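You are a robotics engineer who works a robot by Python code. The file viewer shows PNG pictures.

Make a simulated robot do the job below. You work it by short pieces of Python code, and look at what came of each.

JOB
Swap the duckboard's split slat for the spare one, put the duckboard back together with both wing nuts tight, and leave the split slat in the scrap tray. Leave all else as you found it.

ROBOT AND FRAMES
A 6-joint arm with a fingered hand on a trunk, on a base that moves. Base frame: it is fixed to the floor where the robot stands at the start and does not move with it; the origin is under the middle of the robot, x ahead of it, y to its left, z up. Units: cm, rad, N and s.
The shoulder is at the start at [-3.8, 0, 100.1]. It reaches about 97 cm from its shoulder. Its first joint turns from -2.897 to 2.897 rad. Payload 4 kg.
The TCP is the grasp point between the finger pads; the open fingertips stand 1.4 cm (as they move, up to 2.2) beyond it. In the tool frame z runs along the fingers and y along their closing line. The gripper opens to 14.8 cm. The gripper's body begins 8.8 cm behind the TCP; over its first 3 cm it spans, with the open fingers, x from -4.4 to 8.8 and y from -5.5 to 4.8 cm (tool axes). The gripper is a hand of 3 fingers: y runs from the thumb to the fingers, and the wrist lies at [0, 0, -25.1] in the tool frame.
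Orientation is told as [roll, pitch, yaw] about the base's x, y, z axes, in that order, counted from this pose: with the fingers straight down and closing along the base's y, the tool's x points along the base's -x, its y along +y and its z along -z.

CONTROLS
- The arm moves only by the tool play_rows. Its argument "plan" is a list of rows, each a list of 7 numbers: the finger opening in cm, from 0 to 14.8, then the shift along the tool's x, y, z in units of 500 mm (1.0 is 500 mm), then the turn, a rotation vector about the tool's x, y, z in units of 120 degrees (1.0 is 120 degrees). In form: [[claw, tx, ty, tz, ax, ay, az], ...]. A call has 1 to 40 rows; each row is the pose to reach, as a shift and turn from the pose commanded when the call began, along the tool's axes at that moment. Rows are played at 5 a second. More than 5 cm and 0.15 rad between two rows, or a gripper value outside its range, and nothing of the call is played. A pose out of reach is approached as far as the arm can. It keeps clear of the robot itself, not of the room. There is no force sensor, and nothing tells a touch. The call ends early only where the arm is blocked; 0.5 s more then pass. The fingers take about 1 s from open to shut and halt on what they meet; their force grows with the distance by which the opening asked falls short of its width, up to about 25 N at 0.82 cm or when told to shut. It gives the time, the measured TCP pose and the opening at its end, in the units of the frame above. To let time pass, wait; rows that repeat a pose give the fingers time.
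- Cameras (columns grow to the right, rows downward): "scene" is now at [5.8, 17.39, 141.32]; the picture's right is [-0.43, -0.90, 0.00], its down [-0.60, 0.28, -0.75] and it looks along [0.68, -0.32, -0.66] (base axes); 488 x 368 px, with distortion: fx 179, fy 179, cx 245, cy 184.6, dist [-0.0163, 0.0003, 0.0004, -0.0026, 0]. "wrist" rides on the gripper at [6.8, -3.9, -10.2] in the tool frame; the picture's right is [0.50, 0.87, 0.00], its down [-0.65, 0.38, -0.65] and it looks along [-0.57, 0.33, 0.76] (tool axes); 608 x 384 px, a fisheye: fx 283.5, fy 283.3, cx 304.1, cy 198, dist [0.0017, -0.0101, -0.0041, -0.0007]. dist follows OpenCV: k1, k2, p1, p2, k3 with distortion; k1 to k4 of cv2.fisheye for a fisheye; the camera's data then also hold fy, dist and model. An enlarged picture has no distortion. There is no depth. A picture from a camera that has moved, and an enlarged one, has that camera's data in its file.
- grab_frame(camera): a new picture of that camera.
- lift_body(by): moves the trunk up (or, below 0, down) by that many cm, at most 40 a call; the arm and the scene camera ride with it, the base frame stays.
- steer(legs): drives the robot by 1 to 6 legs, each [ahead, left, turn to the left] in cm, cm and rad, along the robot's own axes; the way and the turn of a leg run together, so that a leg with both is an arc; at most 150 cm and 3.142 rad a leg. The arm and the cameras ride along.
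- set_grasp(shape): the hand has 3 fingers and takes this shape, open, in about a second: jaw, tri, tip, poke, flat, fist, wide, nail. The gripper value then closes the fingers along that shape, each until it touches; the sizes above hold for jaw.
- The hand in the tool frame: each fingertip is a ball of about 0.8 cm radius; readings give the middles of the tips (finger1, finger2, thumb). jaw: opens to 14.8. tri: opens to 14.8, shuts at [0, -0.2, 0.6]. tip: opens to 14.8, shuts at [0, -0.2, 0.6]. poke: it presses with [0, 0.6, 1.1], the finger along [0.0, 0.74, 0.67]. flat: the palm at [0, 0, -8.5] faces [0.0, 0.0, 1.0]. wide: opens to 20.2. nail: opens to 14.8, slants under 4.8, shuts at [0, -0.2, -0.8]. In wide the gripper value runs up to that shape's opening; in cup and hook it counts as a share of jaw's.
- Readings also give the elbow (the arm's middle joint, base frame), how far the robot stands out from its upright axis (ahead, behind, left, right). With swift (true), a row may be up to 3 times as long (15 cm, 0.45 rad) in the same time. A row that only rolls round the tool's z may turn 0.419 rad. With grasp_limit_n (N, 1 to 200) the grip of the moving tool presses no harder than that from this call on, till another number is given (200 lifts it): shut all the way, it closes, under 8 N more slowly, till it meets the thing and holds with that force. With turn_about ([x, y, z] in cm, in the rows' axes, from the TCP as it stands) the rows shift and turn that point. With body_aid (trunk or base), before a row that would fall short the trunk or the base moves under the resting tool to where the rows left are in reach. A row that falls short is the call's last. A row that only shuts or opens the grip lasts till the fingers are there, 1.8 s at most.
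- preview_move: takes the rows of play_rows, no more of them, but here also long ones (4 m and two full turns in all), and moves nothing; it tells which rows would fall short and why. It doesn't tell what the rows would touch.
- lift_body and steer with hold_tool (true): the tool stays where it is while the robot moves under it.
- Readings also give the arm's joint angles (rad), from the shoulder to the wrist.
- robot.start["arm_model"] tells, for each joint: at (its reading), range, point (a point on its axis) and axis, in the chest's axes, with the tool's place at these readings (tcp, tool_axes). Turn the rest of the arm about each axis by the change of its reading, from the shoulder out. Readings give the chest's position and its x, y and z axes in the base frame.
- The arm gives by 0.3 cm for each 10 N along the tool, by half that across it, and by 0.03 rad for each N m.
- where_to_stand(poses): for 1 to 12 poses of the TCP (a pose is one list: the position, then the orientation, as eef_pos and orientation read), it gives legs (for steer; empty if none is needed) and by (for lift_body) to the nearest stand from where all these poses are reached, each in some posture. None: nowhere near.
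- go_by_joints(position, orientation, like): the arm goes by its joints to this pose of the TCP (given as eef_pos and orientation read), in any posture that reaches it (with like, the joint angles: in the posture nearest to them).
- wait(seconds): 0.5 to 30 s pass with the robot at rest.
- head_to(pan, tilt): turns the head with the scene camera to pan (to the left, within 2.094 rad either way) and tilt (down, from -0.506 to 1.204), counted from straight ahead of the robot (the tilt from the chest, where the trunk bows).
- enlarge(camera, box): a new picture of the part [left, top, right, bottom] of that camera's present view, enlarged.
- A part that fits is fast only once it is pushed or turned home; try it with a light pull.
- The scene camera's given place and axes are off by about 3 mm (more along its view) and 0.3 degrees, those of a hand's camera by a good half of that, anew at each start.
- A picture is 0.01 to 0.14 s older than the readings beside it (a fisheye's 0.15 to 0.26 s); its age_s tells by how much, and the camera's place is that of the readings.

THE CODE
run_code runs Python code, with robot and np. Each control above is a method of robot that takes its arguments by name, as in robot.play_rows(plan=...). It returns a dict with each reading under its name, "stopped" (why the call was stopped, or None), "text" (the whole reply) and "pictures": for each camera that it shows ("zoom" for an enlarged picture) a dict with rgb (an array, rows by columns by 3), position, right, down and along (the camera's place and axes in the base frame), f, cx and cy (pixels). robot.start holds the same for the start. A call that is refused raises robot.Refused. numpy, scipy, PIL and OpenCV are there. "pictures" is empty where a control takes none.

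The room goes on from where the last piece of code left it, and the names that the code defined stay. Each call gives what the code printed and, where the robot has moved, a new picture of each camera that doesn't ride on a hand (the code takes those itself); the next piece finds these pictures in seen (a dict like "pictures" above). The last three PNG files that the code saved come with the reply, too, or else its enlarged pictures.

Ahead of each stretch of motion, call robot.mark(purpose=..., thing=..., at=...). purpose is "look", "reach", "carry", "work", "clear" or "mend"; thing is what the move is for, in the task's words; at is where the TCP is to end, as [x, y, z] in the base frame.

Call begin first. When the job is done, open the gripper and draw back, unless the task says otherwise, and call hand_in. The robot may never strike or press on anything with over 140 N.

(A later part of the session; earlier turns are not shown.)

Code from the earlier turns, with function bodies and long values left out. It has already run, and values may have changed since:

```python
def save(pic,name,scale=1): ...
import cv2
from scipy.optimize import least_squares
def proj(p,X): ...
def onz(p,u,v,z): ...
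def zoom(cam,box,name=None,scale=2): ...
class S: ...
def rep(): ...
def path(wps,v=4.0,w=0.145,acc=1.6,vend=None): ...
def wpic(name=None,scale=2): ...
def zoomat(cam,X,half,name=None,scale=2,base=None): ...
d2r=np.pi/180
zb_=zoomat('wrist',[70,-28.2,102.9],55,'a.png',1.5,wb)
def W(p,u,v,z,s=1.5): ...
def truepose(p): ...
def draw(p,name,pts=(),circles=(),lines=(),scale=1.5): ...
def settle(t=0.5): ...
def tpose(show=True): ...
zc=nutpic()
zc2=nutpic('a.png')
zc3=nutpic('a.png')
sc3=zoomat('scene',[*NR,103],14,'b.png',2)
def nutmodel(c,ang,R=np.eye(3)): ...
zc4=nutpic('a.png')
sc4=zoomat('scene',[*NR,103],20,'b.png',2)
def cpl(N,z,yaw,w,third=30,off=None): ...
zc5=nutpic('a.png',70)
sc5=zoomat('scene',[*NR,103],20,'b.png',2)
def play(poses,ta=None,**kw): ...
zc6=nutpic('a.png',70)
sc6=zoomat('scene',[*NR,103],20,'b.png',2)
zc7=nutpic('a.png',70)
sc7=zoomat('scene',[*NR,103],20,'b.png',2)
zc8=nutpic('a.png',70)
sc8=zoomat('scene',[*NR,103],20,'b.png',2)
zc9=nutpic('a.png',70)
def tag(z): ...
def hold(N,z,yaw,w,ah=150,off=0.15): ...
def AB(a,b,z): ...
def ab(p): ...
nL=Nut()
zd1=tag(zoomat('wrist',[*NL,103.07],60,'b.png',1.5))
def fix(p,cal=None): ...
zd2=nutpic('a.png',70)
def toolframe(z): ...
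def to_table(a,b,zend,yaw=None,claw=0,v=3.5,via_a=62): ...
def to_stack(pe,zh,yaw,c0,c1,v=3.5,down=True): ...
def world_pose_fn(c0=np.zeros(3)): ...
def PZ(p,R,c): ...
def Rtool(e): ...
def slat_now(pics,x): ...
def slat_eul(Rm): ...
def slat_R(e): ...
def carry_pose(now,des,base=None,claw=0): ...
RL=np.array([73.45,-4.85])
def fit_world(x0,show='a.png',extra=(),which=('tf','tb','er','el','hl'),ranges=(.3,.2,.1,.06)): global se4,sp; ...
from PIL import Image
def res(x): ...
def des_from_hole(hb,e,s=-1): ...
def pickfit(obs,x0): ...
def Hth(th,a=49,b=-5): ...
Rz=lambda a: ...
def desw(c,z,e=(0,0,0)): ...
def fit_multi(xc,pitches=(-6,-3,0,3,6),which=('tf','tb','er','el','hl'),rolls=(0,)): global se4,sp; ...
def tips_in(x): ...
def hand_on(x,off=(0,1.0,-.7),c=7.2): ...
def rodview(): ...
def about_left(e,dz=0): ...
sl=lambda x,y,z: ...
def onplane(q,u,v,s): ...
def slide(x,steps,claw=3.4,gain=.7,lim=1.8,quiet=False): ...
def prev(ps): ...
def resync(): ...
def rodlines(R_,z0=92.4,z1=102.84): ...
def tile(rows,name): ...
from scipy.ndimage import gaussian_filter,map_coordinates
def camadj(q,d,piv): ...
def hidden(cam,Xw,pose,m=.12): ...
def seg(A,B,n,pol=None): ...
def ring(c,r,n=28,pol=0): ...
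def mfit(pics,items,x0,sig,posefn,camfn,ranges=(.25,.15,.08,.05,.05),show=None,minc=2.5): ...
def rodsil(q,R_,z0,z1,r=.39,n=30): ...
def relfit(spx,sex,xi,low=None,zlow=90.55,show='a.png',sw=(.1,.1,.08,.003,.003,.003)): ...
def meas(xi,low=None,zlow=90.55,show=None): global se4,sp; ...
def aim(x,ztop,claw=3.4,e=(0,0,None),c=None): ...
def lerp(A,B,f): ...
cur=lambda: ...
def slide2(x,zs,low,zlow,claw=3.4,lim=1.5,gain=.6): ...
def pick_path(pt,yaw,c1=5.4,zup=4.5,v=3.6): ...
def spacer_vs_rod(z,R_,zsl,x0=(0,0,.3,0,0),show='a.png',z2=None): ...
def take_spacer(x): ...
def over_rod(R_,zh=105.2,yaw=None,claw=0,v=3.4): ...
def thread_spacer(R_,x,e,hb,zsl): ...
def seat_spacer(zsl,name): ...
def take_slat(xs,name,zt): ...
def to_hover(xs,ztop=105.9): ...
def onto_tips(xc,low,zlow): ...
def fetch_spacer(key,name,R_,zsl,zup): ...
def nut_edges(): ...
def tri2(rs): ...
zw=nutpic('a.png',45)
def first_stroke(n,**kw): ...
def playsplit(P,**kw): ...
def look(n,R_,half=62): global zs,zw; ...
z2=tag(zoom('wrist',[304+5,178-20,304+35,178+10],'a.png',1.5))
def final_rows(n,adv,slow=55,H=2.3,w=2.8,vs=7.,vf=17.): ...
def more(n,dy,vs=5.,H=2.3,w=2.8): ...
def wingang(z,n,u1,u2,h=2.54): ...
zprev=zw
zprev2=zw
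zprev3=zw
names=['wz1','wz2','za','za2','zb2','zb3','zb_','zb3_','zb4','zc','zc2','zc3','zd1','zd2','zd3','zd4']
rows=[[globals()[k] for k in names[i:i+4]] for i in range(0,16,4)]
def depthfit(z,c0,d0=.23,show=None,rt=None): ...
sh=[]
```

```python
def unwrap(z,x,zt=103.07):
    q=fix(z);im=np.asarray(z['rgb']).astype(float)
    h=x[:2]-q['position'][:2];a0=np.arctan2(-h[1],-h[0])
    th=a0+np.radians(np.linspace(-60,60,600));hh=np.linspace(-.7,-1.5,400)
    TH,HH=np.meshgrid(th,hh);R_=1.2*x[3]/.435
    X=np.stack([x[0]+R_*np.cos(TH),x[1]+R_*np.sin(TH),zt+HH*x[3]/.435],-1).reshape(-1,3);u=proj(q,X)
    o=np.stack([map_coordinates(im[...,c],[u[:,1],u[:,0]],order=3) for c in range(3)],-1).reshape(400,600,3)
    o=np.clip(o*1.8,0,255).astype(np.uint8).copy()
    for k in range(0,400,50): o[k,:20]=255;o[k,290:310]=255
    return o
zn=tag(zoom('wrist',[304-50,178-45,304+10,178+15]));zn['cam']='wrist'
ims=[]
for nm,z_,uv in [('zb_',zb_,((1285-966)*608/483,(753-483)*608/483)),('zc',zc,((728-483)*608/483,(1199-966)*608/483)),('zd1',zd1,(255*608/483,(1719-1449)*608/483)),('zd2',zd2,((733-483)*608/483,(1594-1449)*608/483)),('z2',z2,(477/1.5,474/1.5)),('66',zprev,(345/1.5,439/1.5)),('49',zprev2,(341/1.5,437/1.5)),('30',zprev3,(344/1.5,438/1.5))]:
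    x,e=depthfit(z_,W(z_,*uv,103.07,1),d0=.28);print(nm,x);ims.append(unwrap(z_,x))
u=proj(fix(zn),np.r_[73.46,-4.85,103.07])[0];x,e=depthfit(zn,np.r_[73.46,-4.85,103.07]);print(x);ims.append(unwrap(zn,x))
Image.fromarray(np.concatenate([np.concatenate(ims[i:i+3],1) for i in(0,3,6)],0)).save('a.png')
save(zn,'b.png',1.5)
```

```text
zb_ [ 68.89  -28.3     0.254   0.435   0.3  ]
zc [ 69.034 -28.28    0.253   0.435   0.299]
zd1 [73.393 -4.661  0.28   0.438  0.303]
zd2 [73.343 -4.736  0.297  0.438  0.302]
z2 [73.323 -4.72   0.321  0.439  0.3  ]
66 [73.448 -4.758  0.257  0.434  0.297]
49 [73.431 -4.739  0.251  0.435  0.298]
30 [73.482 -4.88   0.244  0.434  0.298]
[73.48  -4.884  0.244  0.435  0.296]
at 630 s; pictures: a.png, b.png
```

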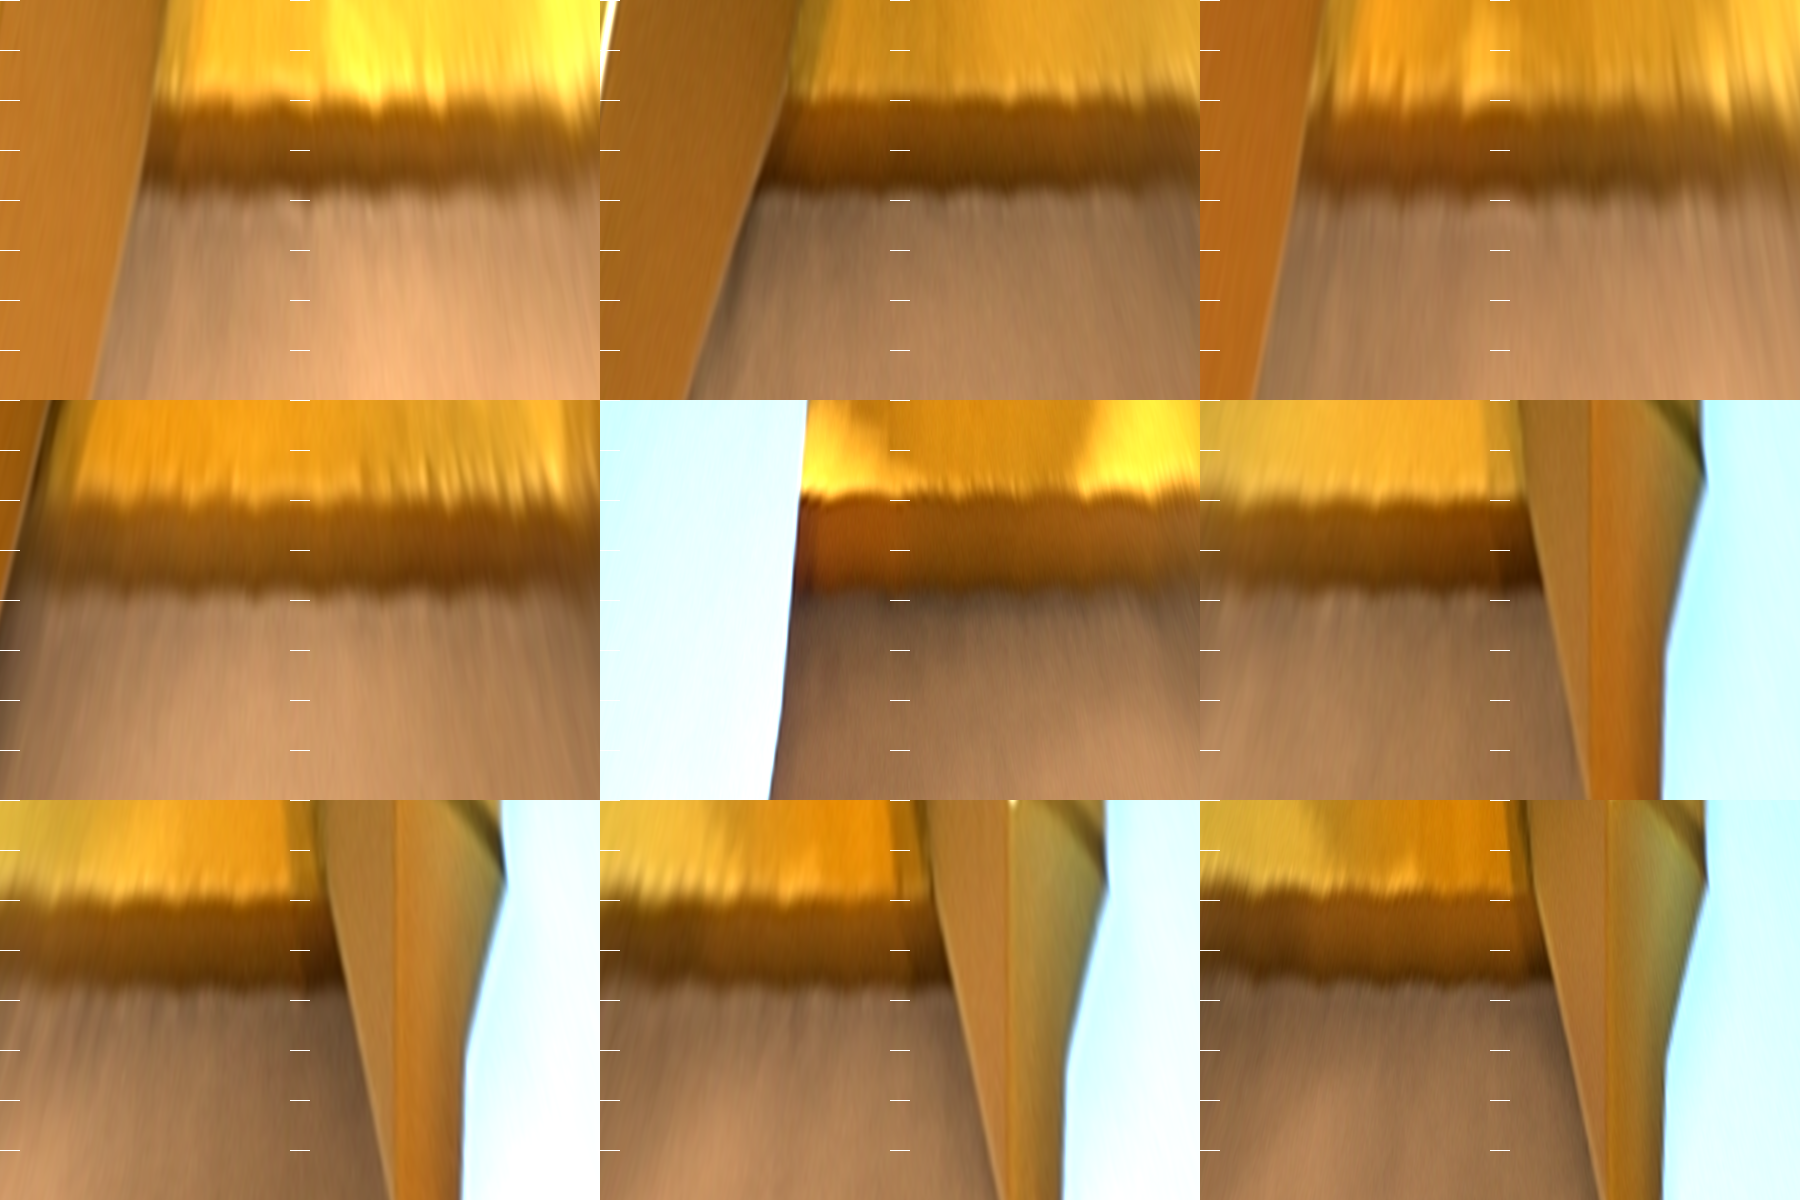

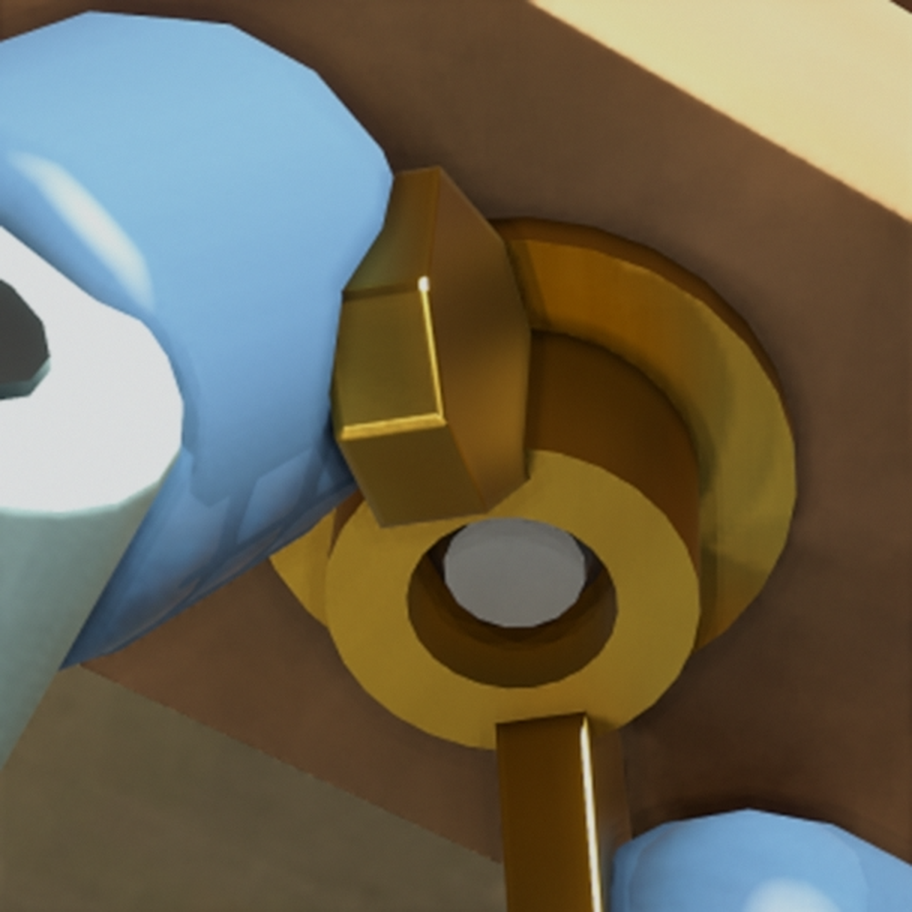

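```python
r=play(more(nL,25));rep();settle();rep();nL.ang-=25;look(nL,RL);tpose();zprev4=zw
print(depthfit(zw,np.r_[73.46,-4.85,103.07]))
```

```text
t=631.7 cmd [ 73.937  -5.826 104.213] yaw -213.7 | err [-0.127  0.136 -0.113] rot [ 0.003 -0.003  0.011] | w 2.92 tips [[1.89, 1.12, 0.58], [-1.76, 1.21, 0.45], [0.01, -2.26, 0.57]] q [0.084, 0.726, 0.0, 1.105, 0.012, 1.211, 1.941]
t=632.2 cmd [ 73.937  -5.826 104.213] yaw -213.7 | err [-0.127  0.136 -0.113] rot [ 0.001 -0.002  0.013] | w 2.92 tips [[1.89, 1.12, 0.58], [-1.76, 1.21, 0.45], [0.01, -2.26, 0.57]] q [0.082, 0.726, 0.0, 1.105, 0.01, 1.211, 1.941]
campose [ 73.915  -5.592 104.196] err [-0.022  0.234 -0.017] rot [ 0.002 -0.002  0.008] | read err [-0.127  0.136 -0.113]
(array([73.489, -4.767,  0.24 ,  0.435,  0.3  ]), np.float64(0.0009039870621333768))
at 632 s; pictures: scene, a.png, b.png, c.png
```

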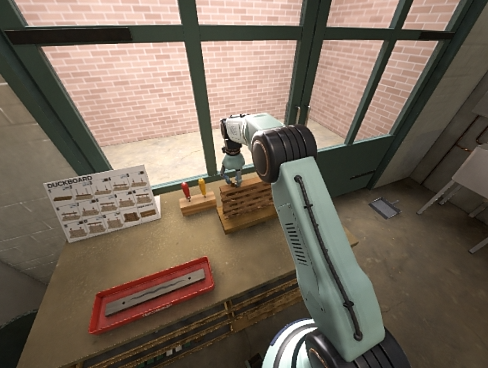

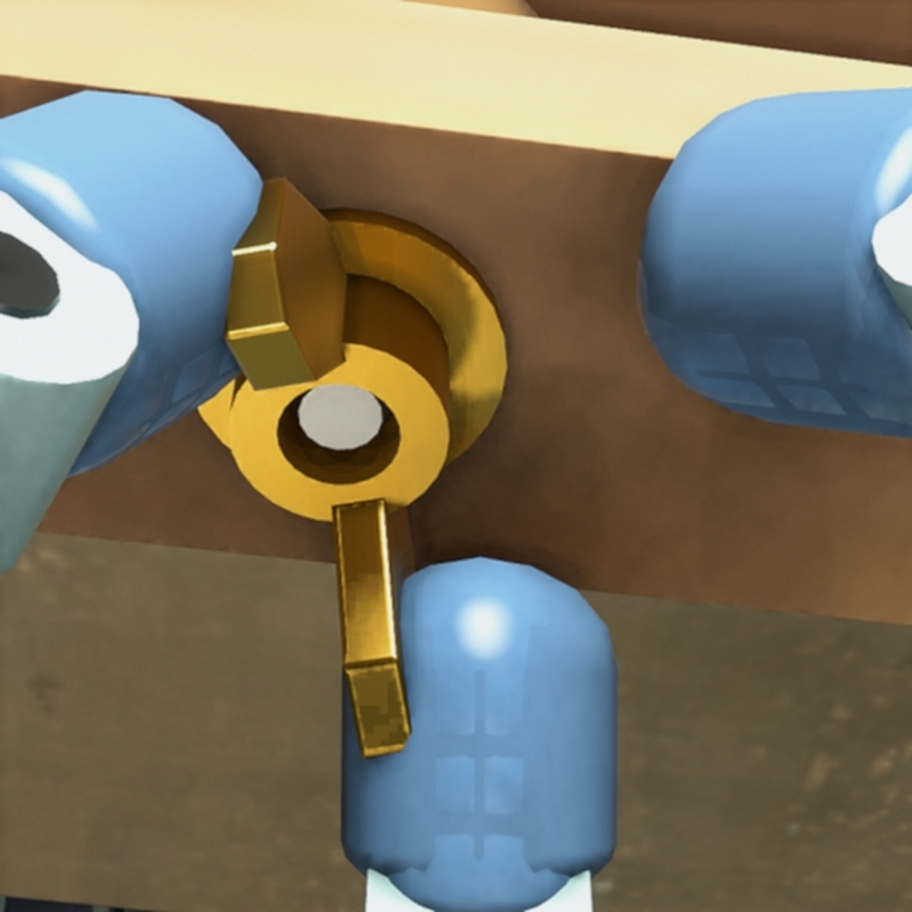

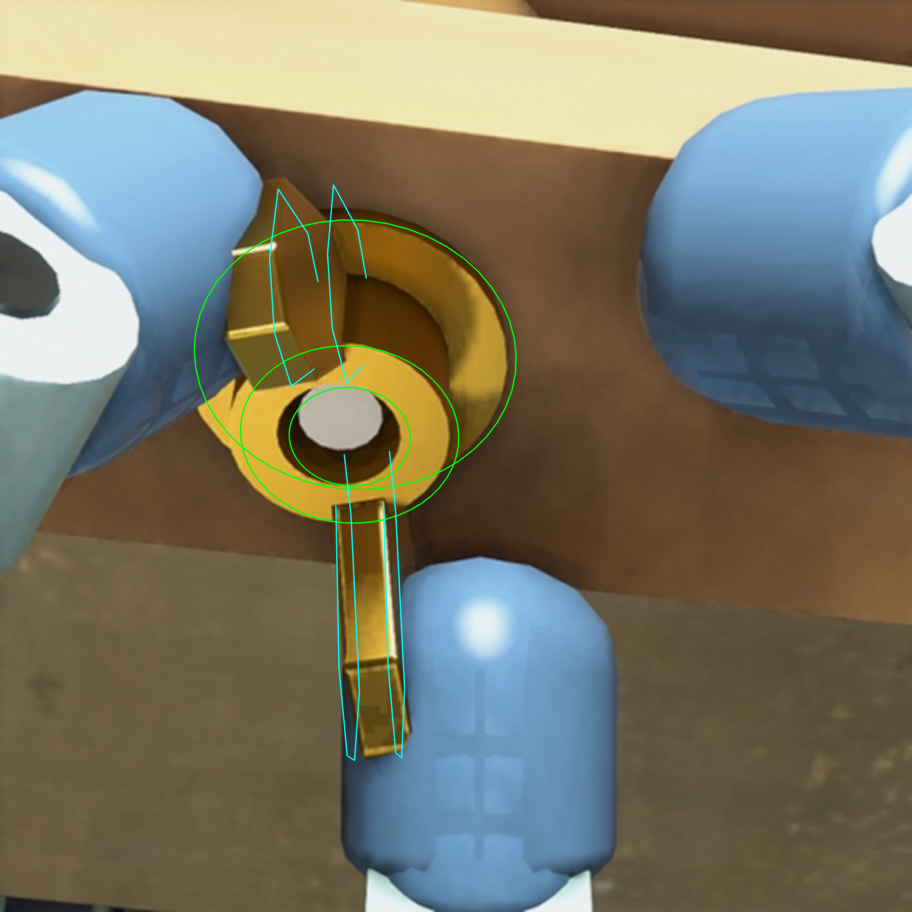

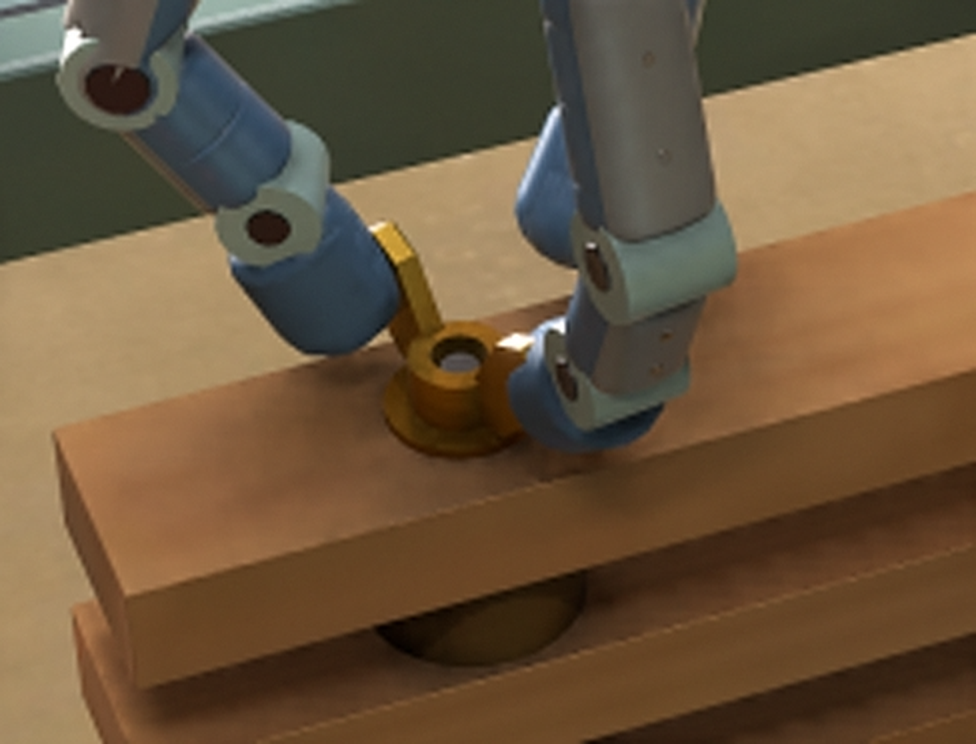

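```python
def wingfit(z,x,ang,zt=103.07):
    """wing angle (base) from the wings' top faces, by edge score"""
    q=fix(z);im=gaussian_filter(np.asarray(z['rgb']).astype(float),(.8,.8,0));gy,gx=np.gradient(im,axis=(0,1));G=np.sqrt((gx**2+gy**2).sum(2));G=np.sqrt(G)
    k=x[3]/.435;best=[]
    for a in np.arange(ang-14,ang+14,.1):
        m=nutmodel([0,0,-1.16],a*d2r);pts=[]
        for L in m['lines']:
            L=np.array(L);pts+=[np.linspace(L[i],L[i+1],25) for i in range(3)]
        u=proj(q,np.r_[x[:2],zt]+k*np.concatenate(pts));best.append((map_coordinates(G,[u[:,1],u[:,0]],order=1).mean(),a))
    return max(best)[1]
def toolang(z,a):
    tp,tR=toolframe(z);d=tR.T@np.array([np.cos(a*d2r),np.sin(a*d2r),0]);return np.degrees(np.arctan2(d[1],d[0]))%180
for nm,z_,uv,a in [('zd1',zd1,(255*608/483,(1719-1449)*608/483),79),('zd2',zd2,((733-483)*608/483,(1594-1449)*608/483),129),('66',zprev,(345/1.5,439/1.5),66),('49',zprev2,(341/1.5,437/1.5),49),('30',zprev3,(344/1.5,438/1.5),30),('7',zprev4,(339/1.5,435/1.5),7)]:
    x,e=depthfit(z_,W(z_,*uv,103.07,1),d0=.28);a_=wingfit(z_,x,a);tp,tR=toolframe(z_);print(nm,round(a_,1),round(toolang(z_,a_),1),x[2],tR.T@(np.r_[x[:2],103.07]-tp))
```

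```text
zd1 79.1 15.1 0.2798690866255035 [ 0.796 -0.466  4.045]
zd2 134.9 29.1 0.29706124464059497 [ 0.892 -0.476  1.102]
66 67.1 142.6 0.25664005909705867 [-0.883 -0.526  1.108]
49 49.5 142.1 0.2506309402047603 [-0.902 -0.539  1.141]
30 30.4 141.1 0.2443725084706851 [-0.871 -0.51   1.086]
7 7.8 138.8 0.2399420416233504 [-0.883 -0.544  1.135]
at 632 s; pictures: none, as the robot has not moved
```

```python
def status(n,a):
    x,e=depthfit(zw,np.r_[n.N,103.07]) ;a_=wingfit(zw,x,a);print('depth',round(x[2],4),'wing',round(a_,1),'in tool',round(toolang(zw,a_),1),'at',x[:2]);return a_
r=play(more(nL,15));rep();settle();rep();nL.ang-=15;look(nL,RL);tpose();zprev5=zw
x,e=depthfit(zw,W(zw,339,435,103.07));a_=wingfit(zw,x,-4);print(x,a_,toolang(zw,a_))
```

```text
t=633.7 cmd [ 73.666  -5.919 104.213] yaw -228.7 | err [ 0.014  0.169 -0.063] rot [-0.     0.005  0.014] | w 2.77 tips [[1.89, 1.12, 0.58], [-1.78, 1.2, 0.64], [0.01, -2.26, 0.57]] q [0.084, 0.721, 0.0, 1.114, 0.009, 1.211, 2.197]
t=634.2 cmd [ 73.666  -5.919 104.213] yaw -228.7 | err [ 0.014  0.169 -0.033] rot [0.    0.003 0.015] | w 2.69 tips [[1.89, 1.12, 0.58], [-1.86, 1.11, 0.61], [0.07, -2.35, 0.7]] q [0.084, 0.719, 0.0, 1.114, 0.009, 1.211, 2.196]
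campose [ 73.594  -5.737 104.16 ] err [-0.072  0.182 -0.053] rot [0.001 0.004 0.016] | read err [ 0.014  0.169 -0.033]
[73.53  -4.816  0.235  0.432  0.299] -6.299999999999834 138.2433298848793
at 634 s; pictures: scene, a.png, b.png, c.png
```

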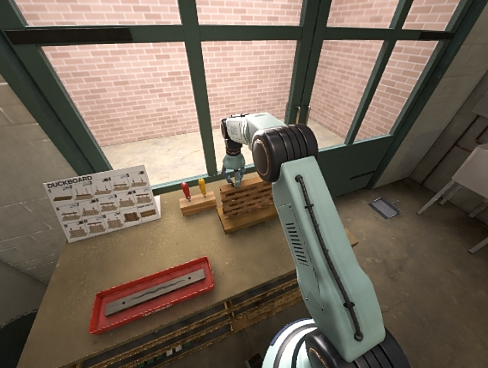

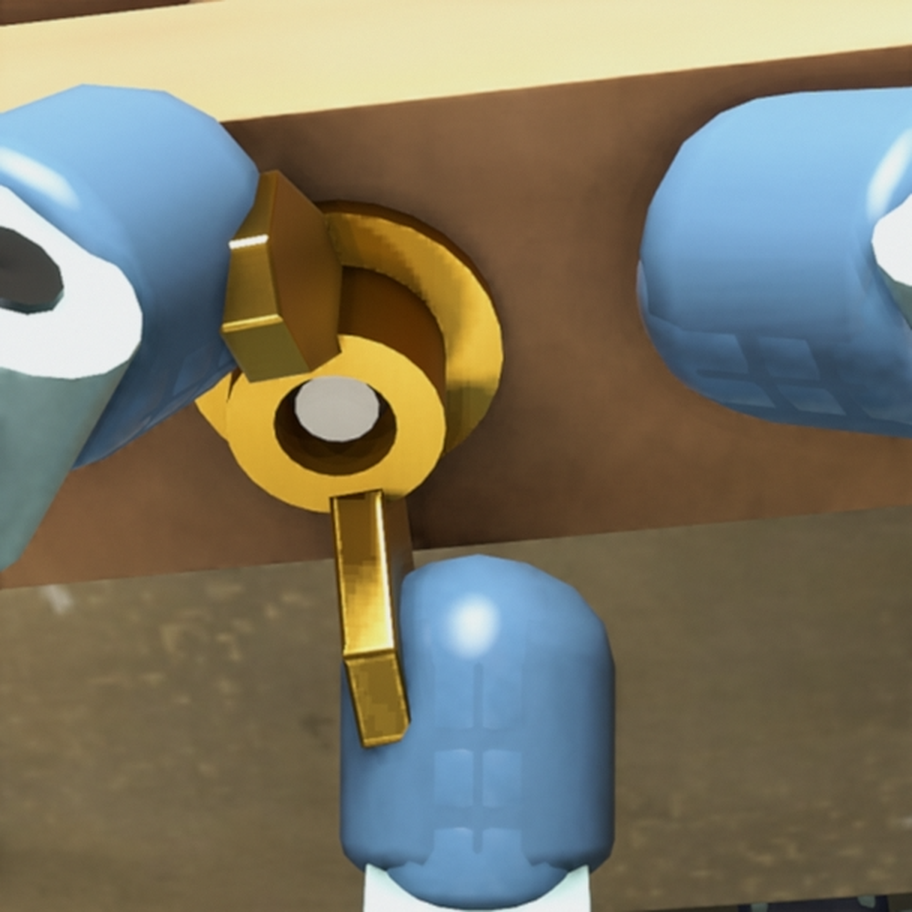

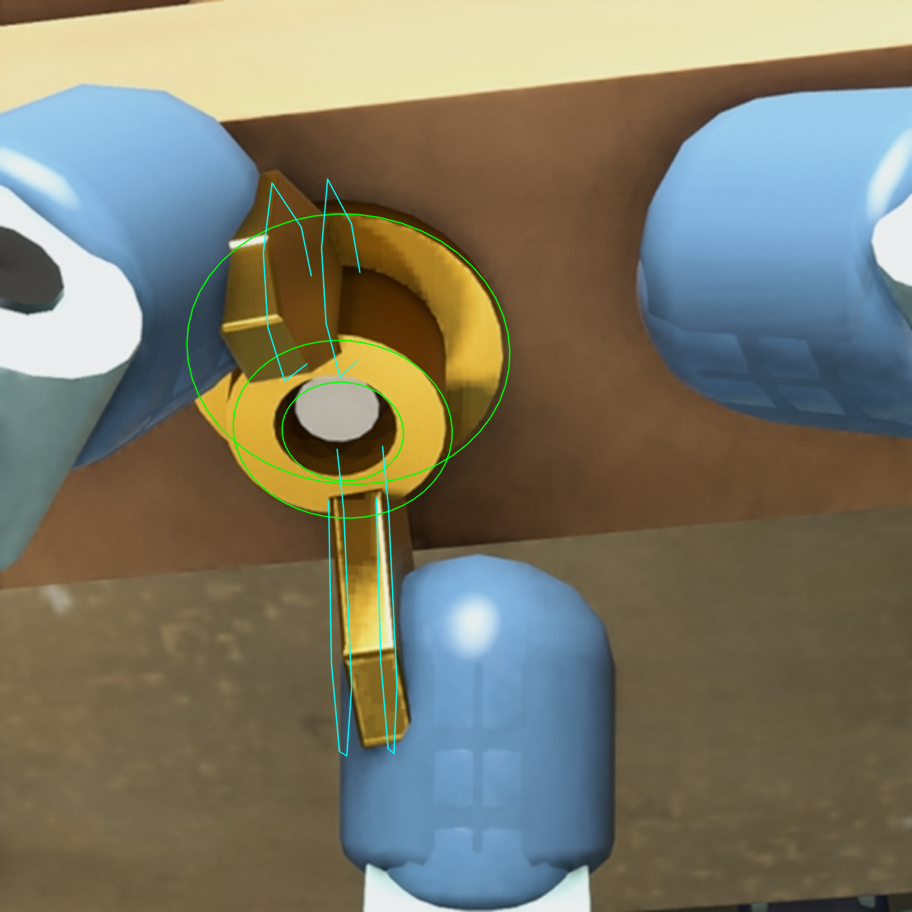

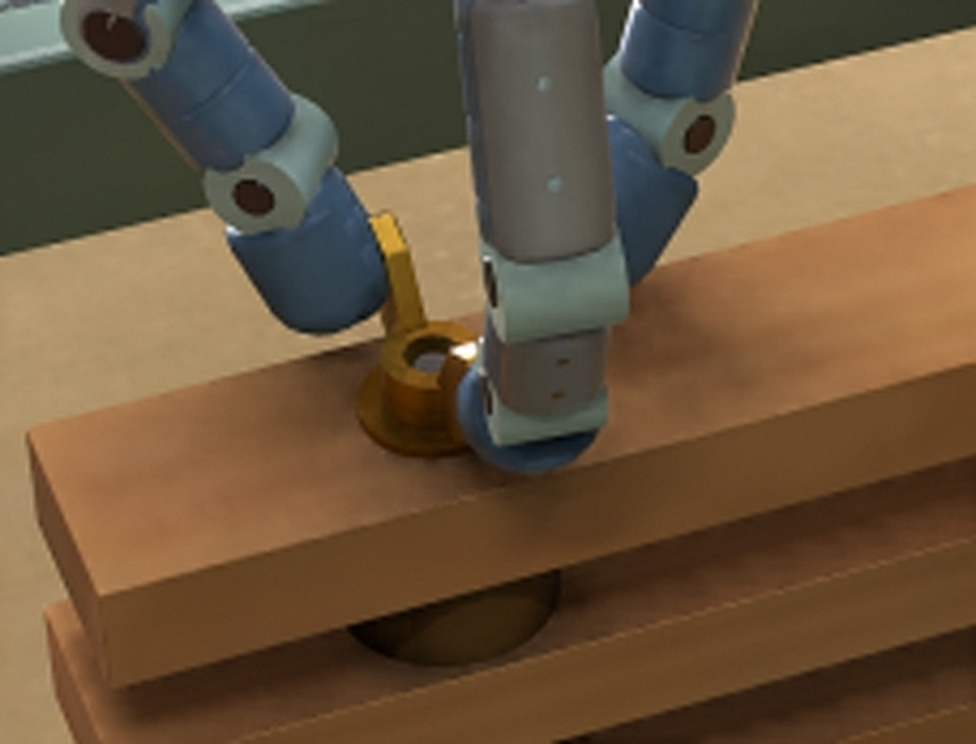

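```python
L_=[zc2,zc3,zc4,zc5,zc6,zc7,zc8,zc9]
tile([L_[:4],L_[4:]],'a.png')
tile([[sc3,sc4,sc5],[sc6,sc7,sc8]],'b.png')
for z_ in L_: 
    tp,tR=truepose(z_);print(np.round(tp,2),round(np.degrees(np.arctan2(tR[1,1],tR[0,1]))-90,1))
```

```text
[ 68.85 -28.34 103.94] 78.9
[ 68.93 -28.47 104.06] -221.5
[ 69.07 -28.38 103.94] -181.1
[ 70.16 -28.28 104.11] -145.1
[ 69.05 -28.15 103.56] -120.1
[ 67.97 -28.56 104.18] 39.8
[ 69.83 -29.14 104.49] 45.1
[ 67.85 -28.61 104.55] 44.8
at 634 s; pictures: a.png, b.png
```

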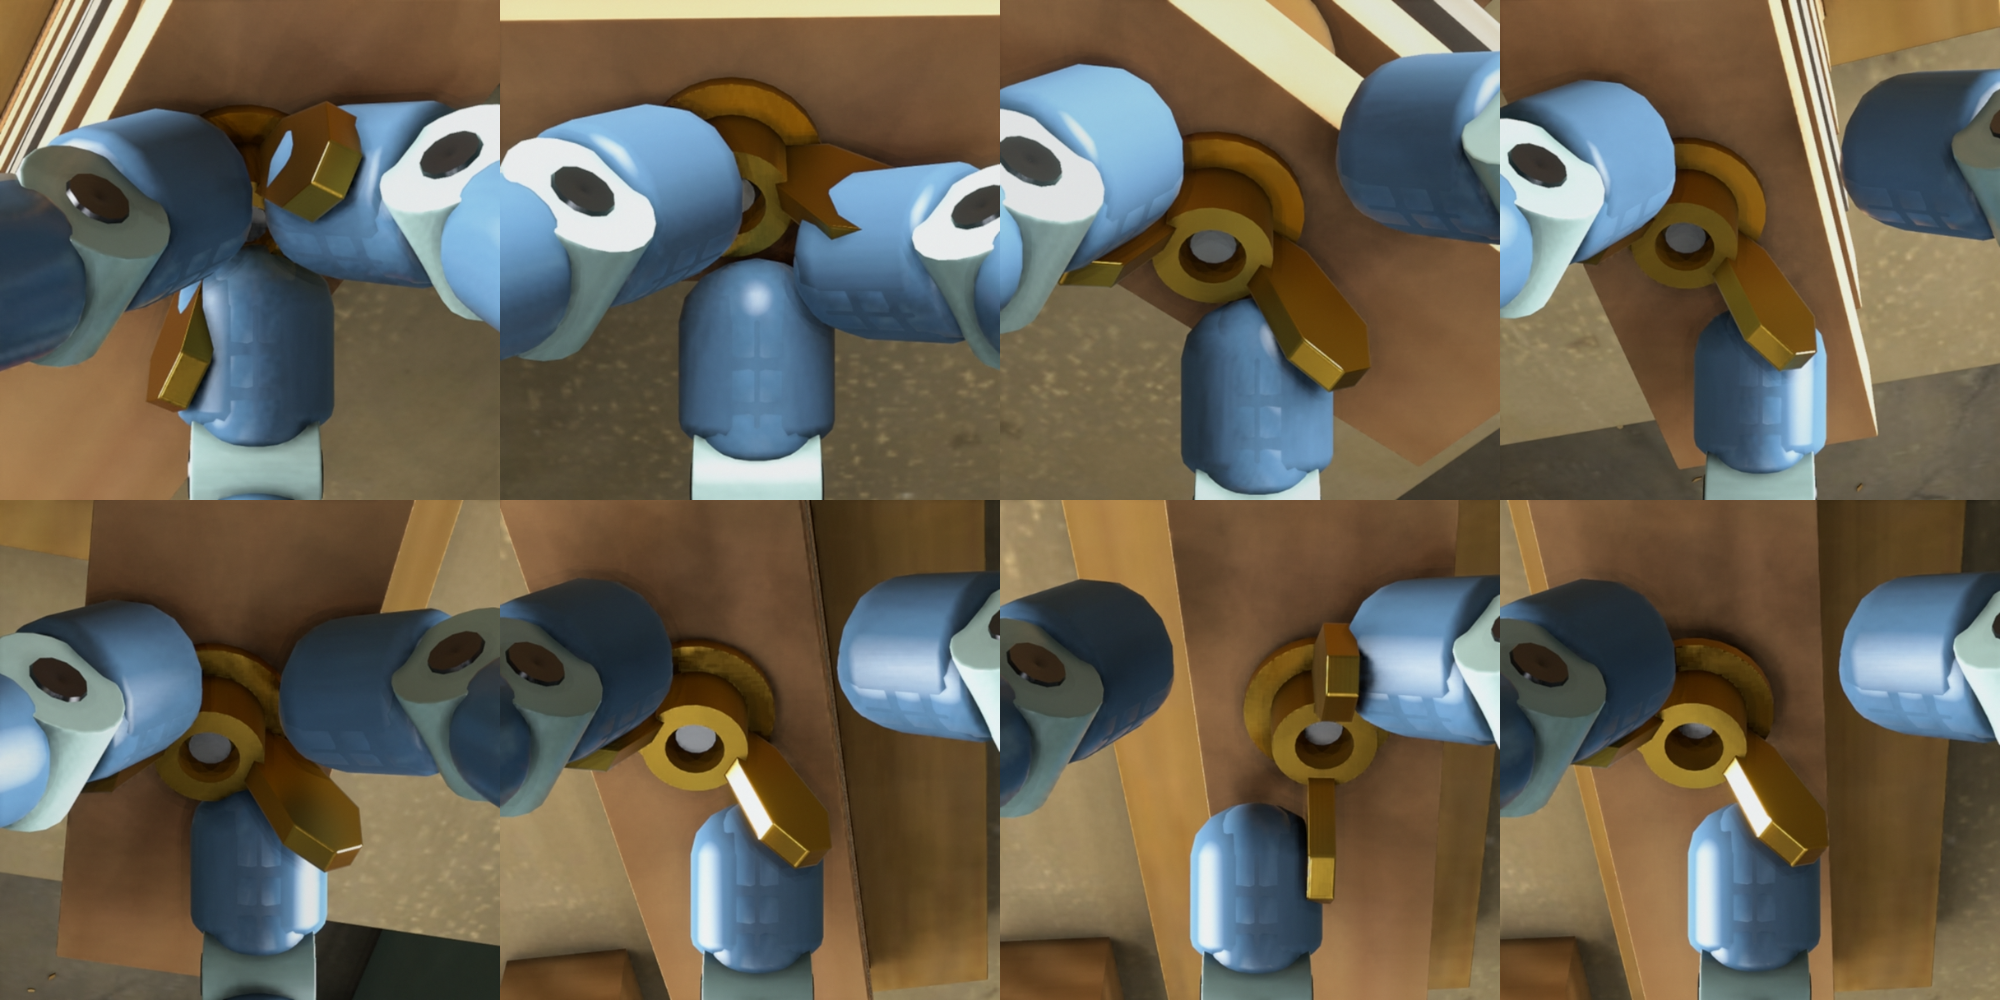

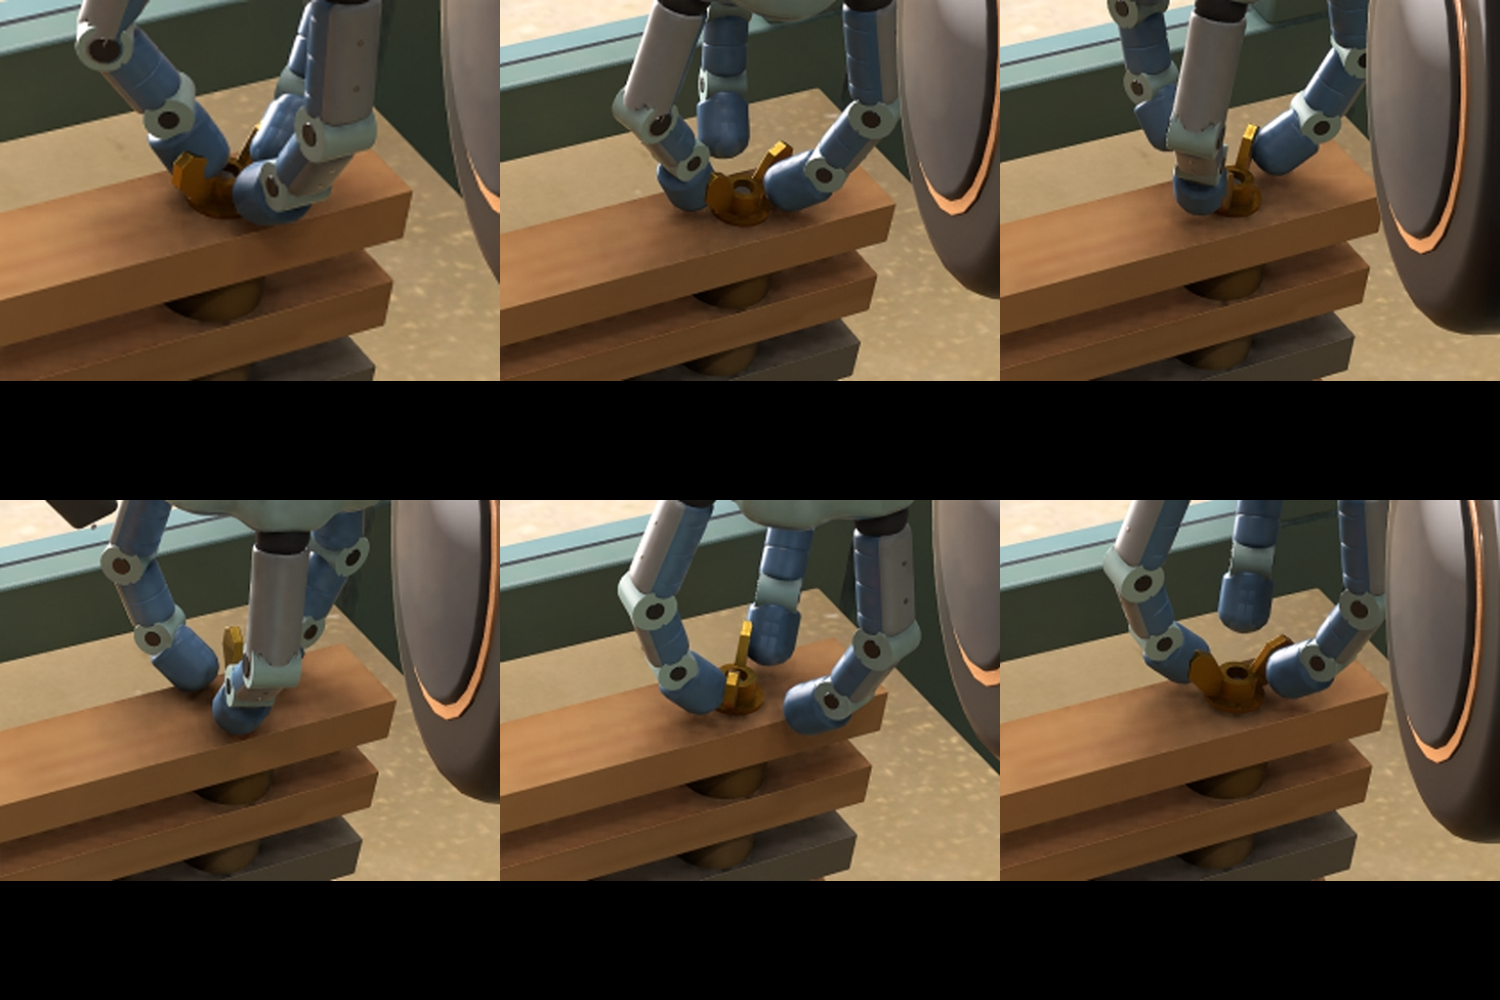

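```python
zsR=zoomat('scene',np.array([51.42,-40.17,79.0]),7,'a.png',2)
draw(zsR,'b.png',scale=2,**nutmodel([51.42,-40.17,78.0],155*d2r))
```

```text
at 634 s; pictures: a.png, b.png
```

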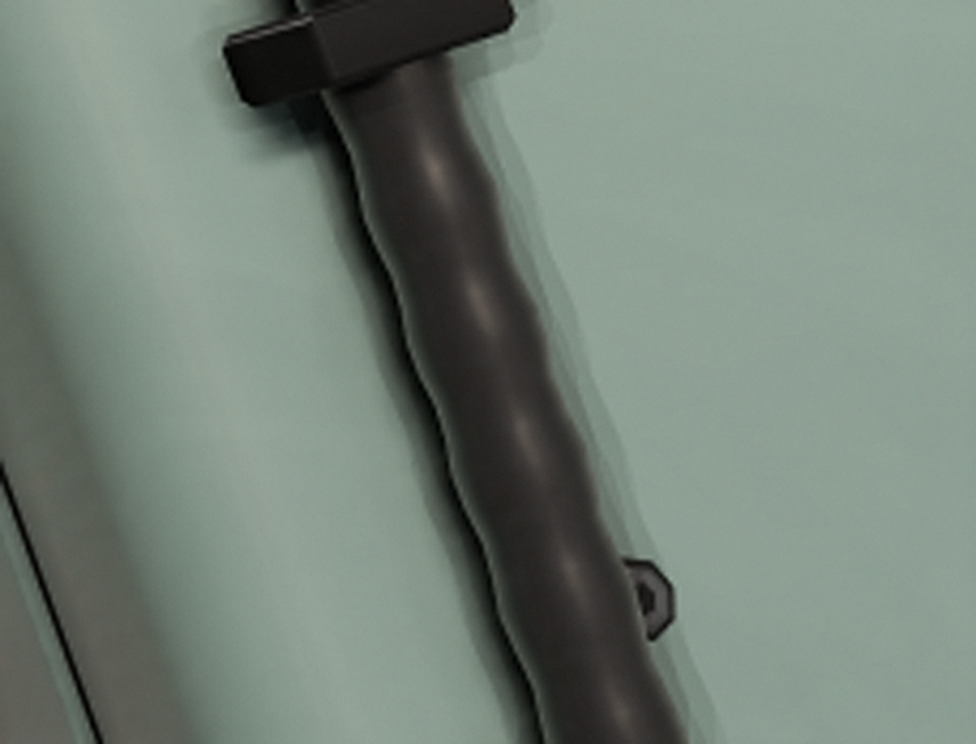

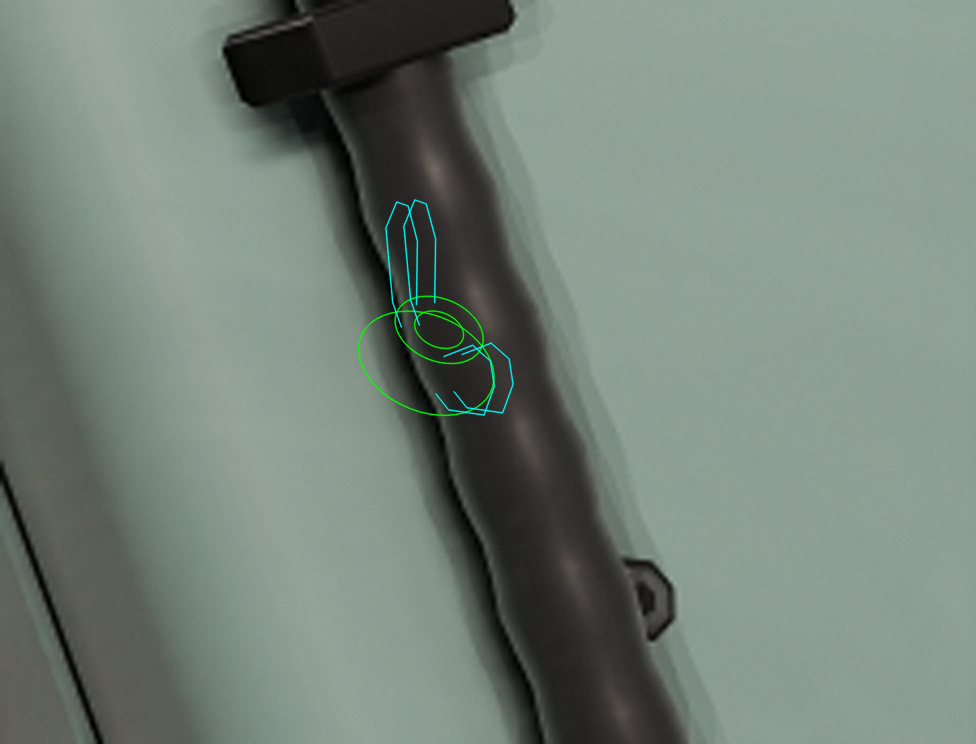

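```python
p=wpic('c.png',2);print(proj(p,[51.42,-40.17,79]))
try:
    zwR=tag(zoomat('wrist',np.array([51.42,-40.17,79.0]),25,'a.png',1.5))
    draw(zwR,'b.png',**nutmodel([51.42,-40.17,78.0],155*d2r))
except Exception as e: print(e)
```

```text
[[526.102 145.87 ]]
at 634 s; pictures: c.png, a.png, b.png
```

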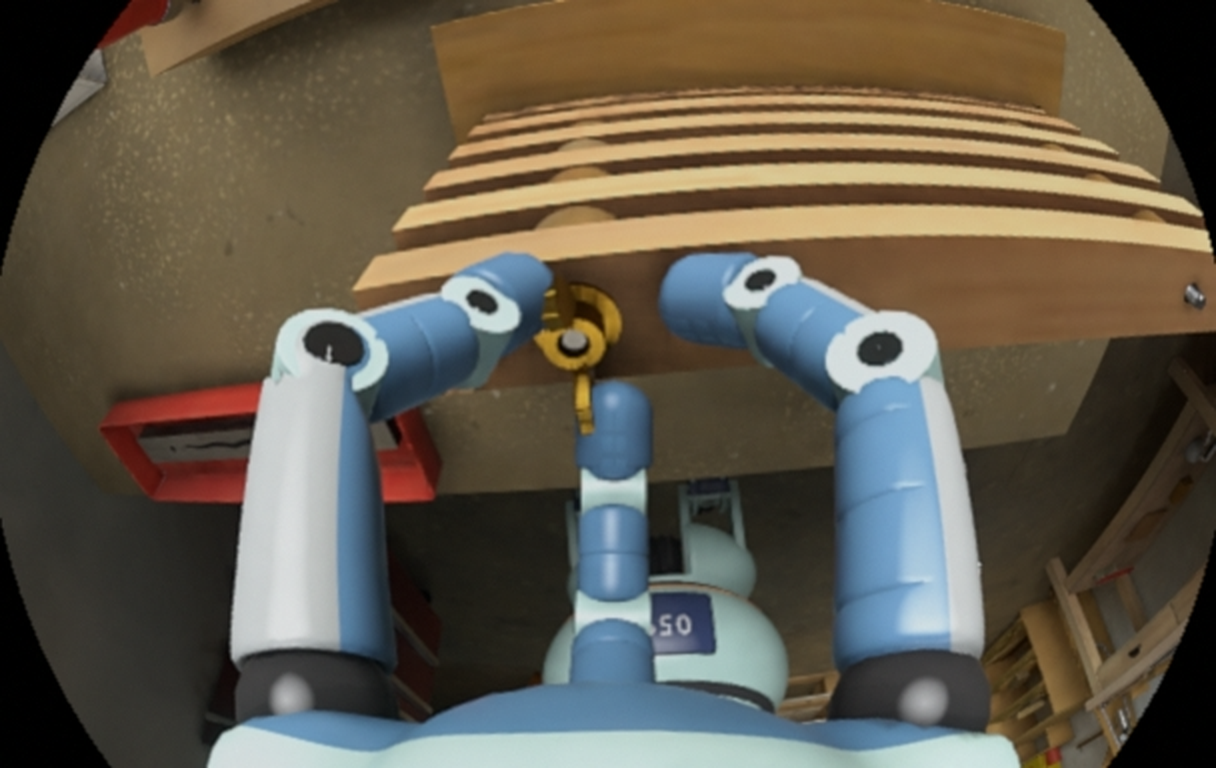

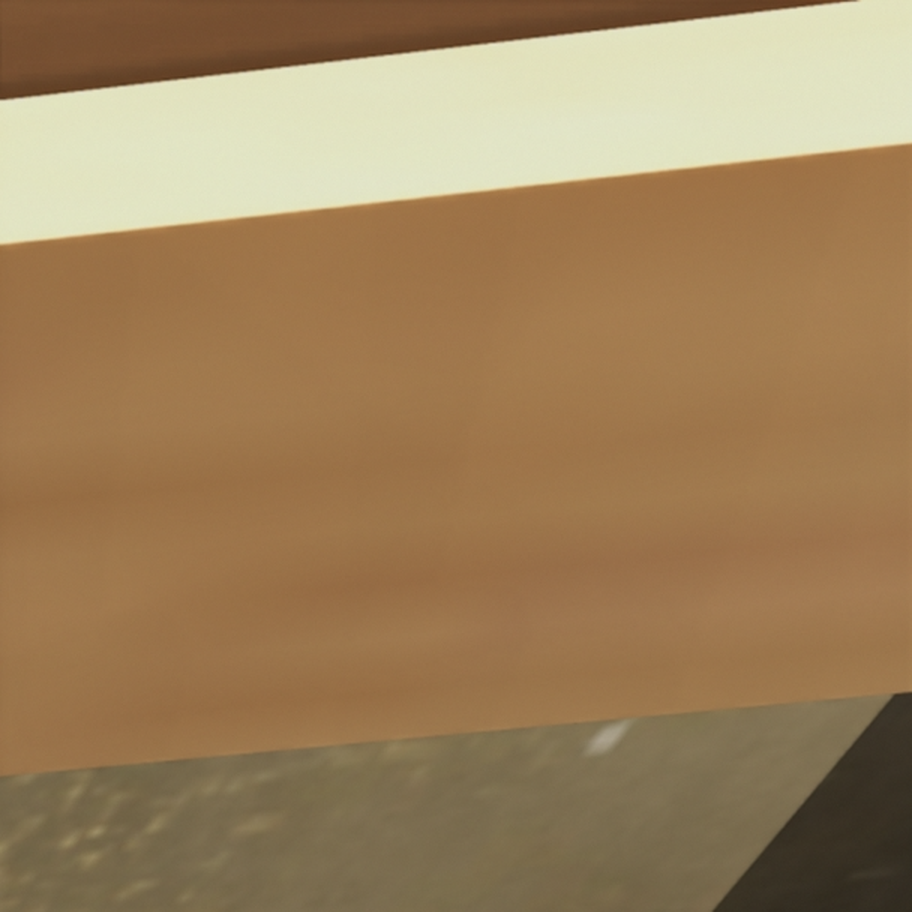

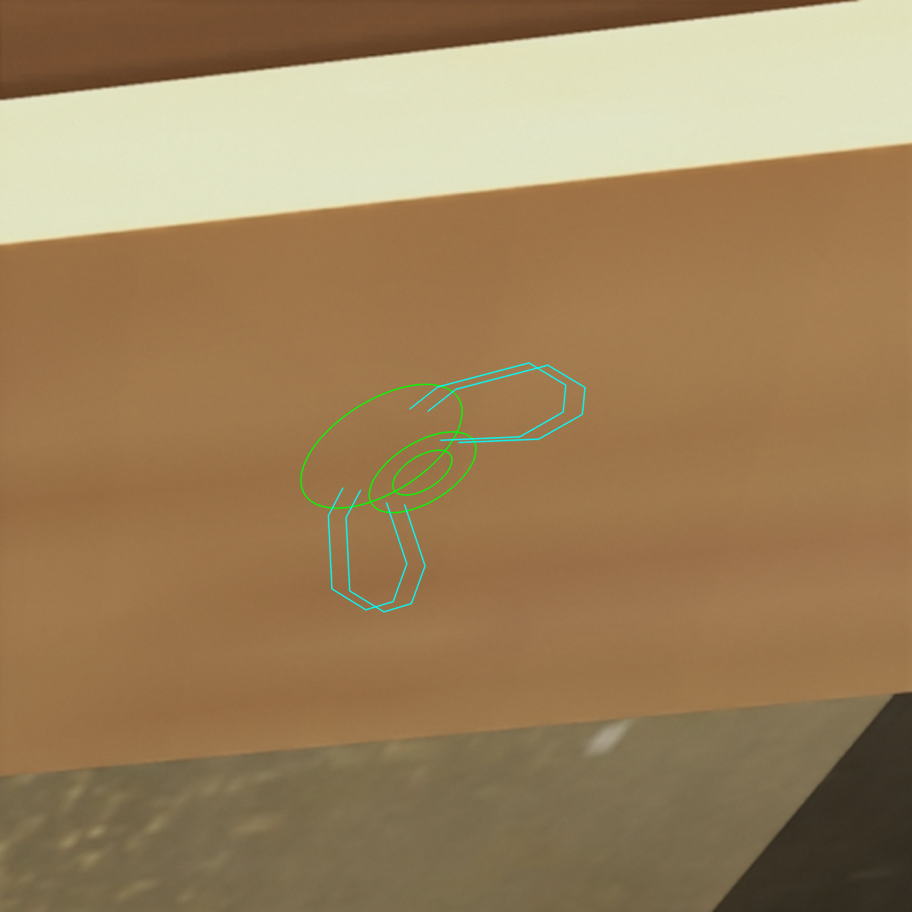

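```python
yR=-145*d2r;cR_=np.array([51.42,-40.17])
ph=hold(cR_,81.6,yR,4.6)[0]
y0=S.yaw/d2r;z0=S.cp[2]
pre=[cpl(nL.N,z0,(y0+4)*d2r,2.8,30),cpl(nL.N,z0+.15,(y0+11)*d2r,2.8,30),cpl(nL.N,z0+1.3,(y0+15)*d2r,2.8,30),cpl(nL.N,z0+3.0,(y0+19)*d2r,3.0,30)]
sv=(S.cp.copy(),S.yaw,S.claw);S.cp,S.yaw,S.claw=pre[-1][0].copy(),pre[-1][1],pre[-1][2]
a1,b1=ab(ph);ya=S.yaw
wps=[(AB(68,4.5,108.6),ya+.15*(yR-ya),3.4),(AB(60,-9,104),ya+.5*(yR-ya),4.2),(AB(a1,b1+3.5,89),ya+.93*(yR-ya),4.6),(ph,yR,4.6)]
Q=path(wps,v=4.2,acc=2.0);S.cp,S.yaw,S.claw=sv
P=pre+Q
for e in P: print(np.round(ab(e[0]),1),round(e[0][2],1),round(e[1]/d2r),round(e[2],1))
prev(P)
```

```text
[73.5  8.2] 104.2 -225 2.8
[73.6  8.3] 104.4 -218 2.8
[73.7  8.3] 105.5 -214 2.8
[73.8  8.3] 107.2 -210 3.0
[73.  8.] 107.6 -209 3.1
[70.5  6.6] 108.4 -205 3.2
[67.5  4. ] 108.6 -199 3.4
[65.   1.1] 108.0 -194 3.7
[63.  -2.1] 106.9 -188 3.9
[61.3 -5.4] 105.6 -183 4.0
[60.  -8.8] 104.1 -178 4.2
[ 59.3 -12.2] 102.1 -172 4.3
[ 58.9 -15.3] 99.8 -167 4.4
[ 58.6 -18.3] 97.3 -162 4.5
[ 58.4 -21.2] 94.7 -157 4.5
[ 58.2 -23.9] 91.8 -153 4.6
[ 58.1 -26.2] 88.7 -149 4.6
[ 58.1 -28.2] 85.3 -147 4.6
[ 58.1 -29.3] 82.6 -145 4.6
[ 58.1 -29.5] 81.6 -145 4.6
every row is in reach
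fingertips at the last pose, as now bent (base frame): [[53.6, -39.8, 81.0], [50.5, -42.1, 81.0], [50.1, -38.1, 80.9]]
at 634 s; pictures: scene
```

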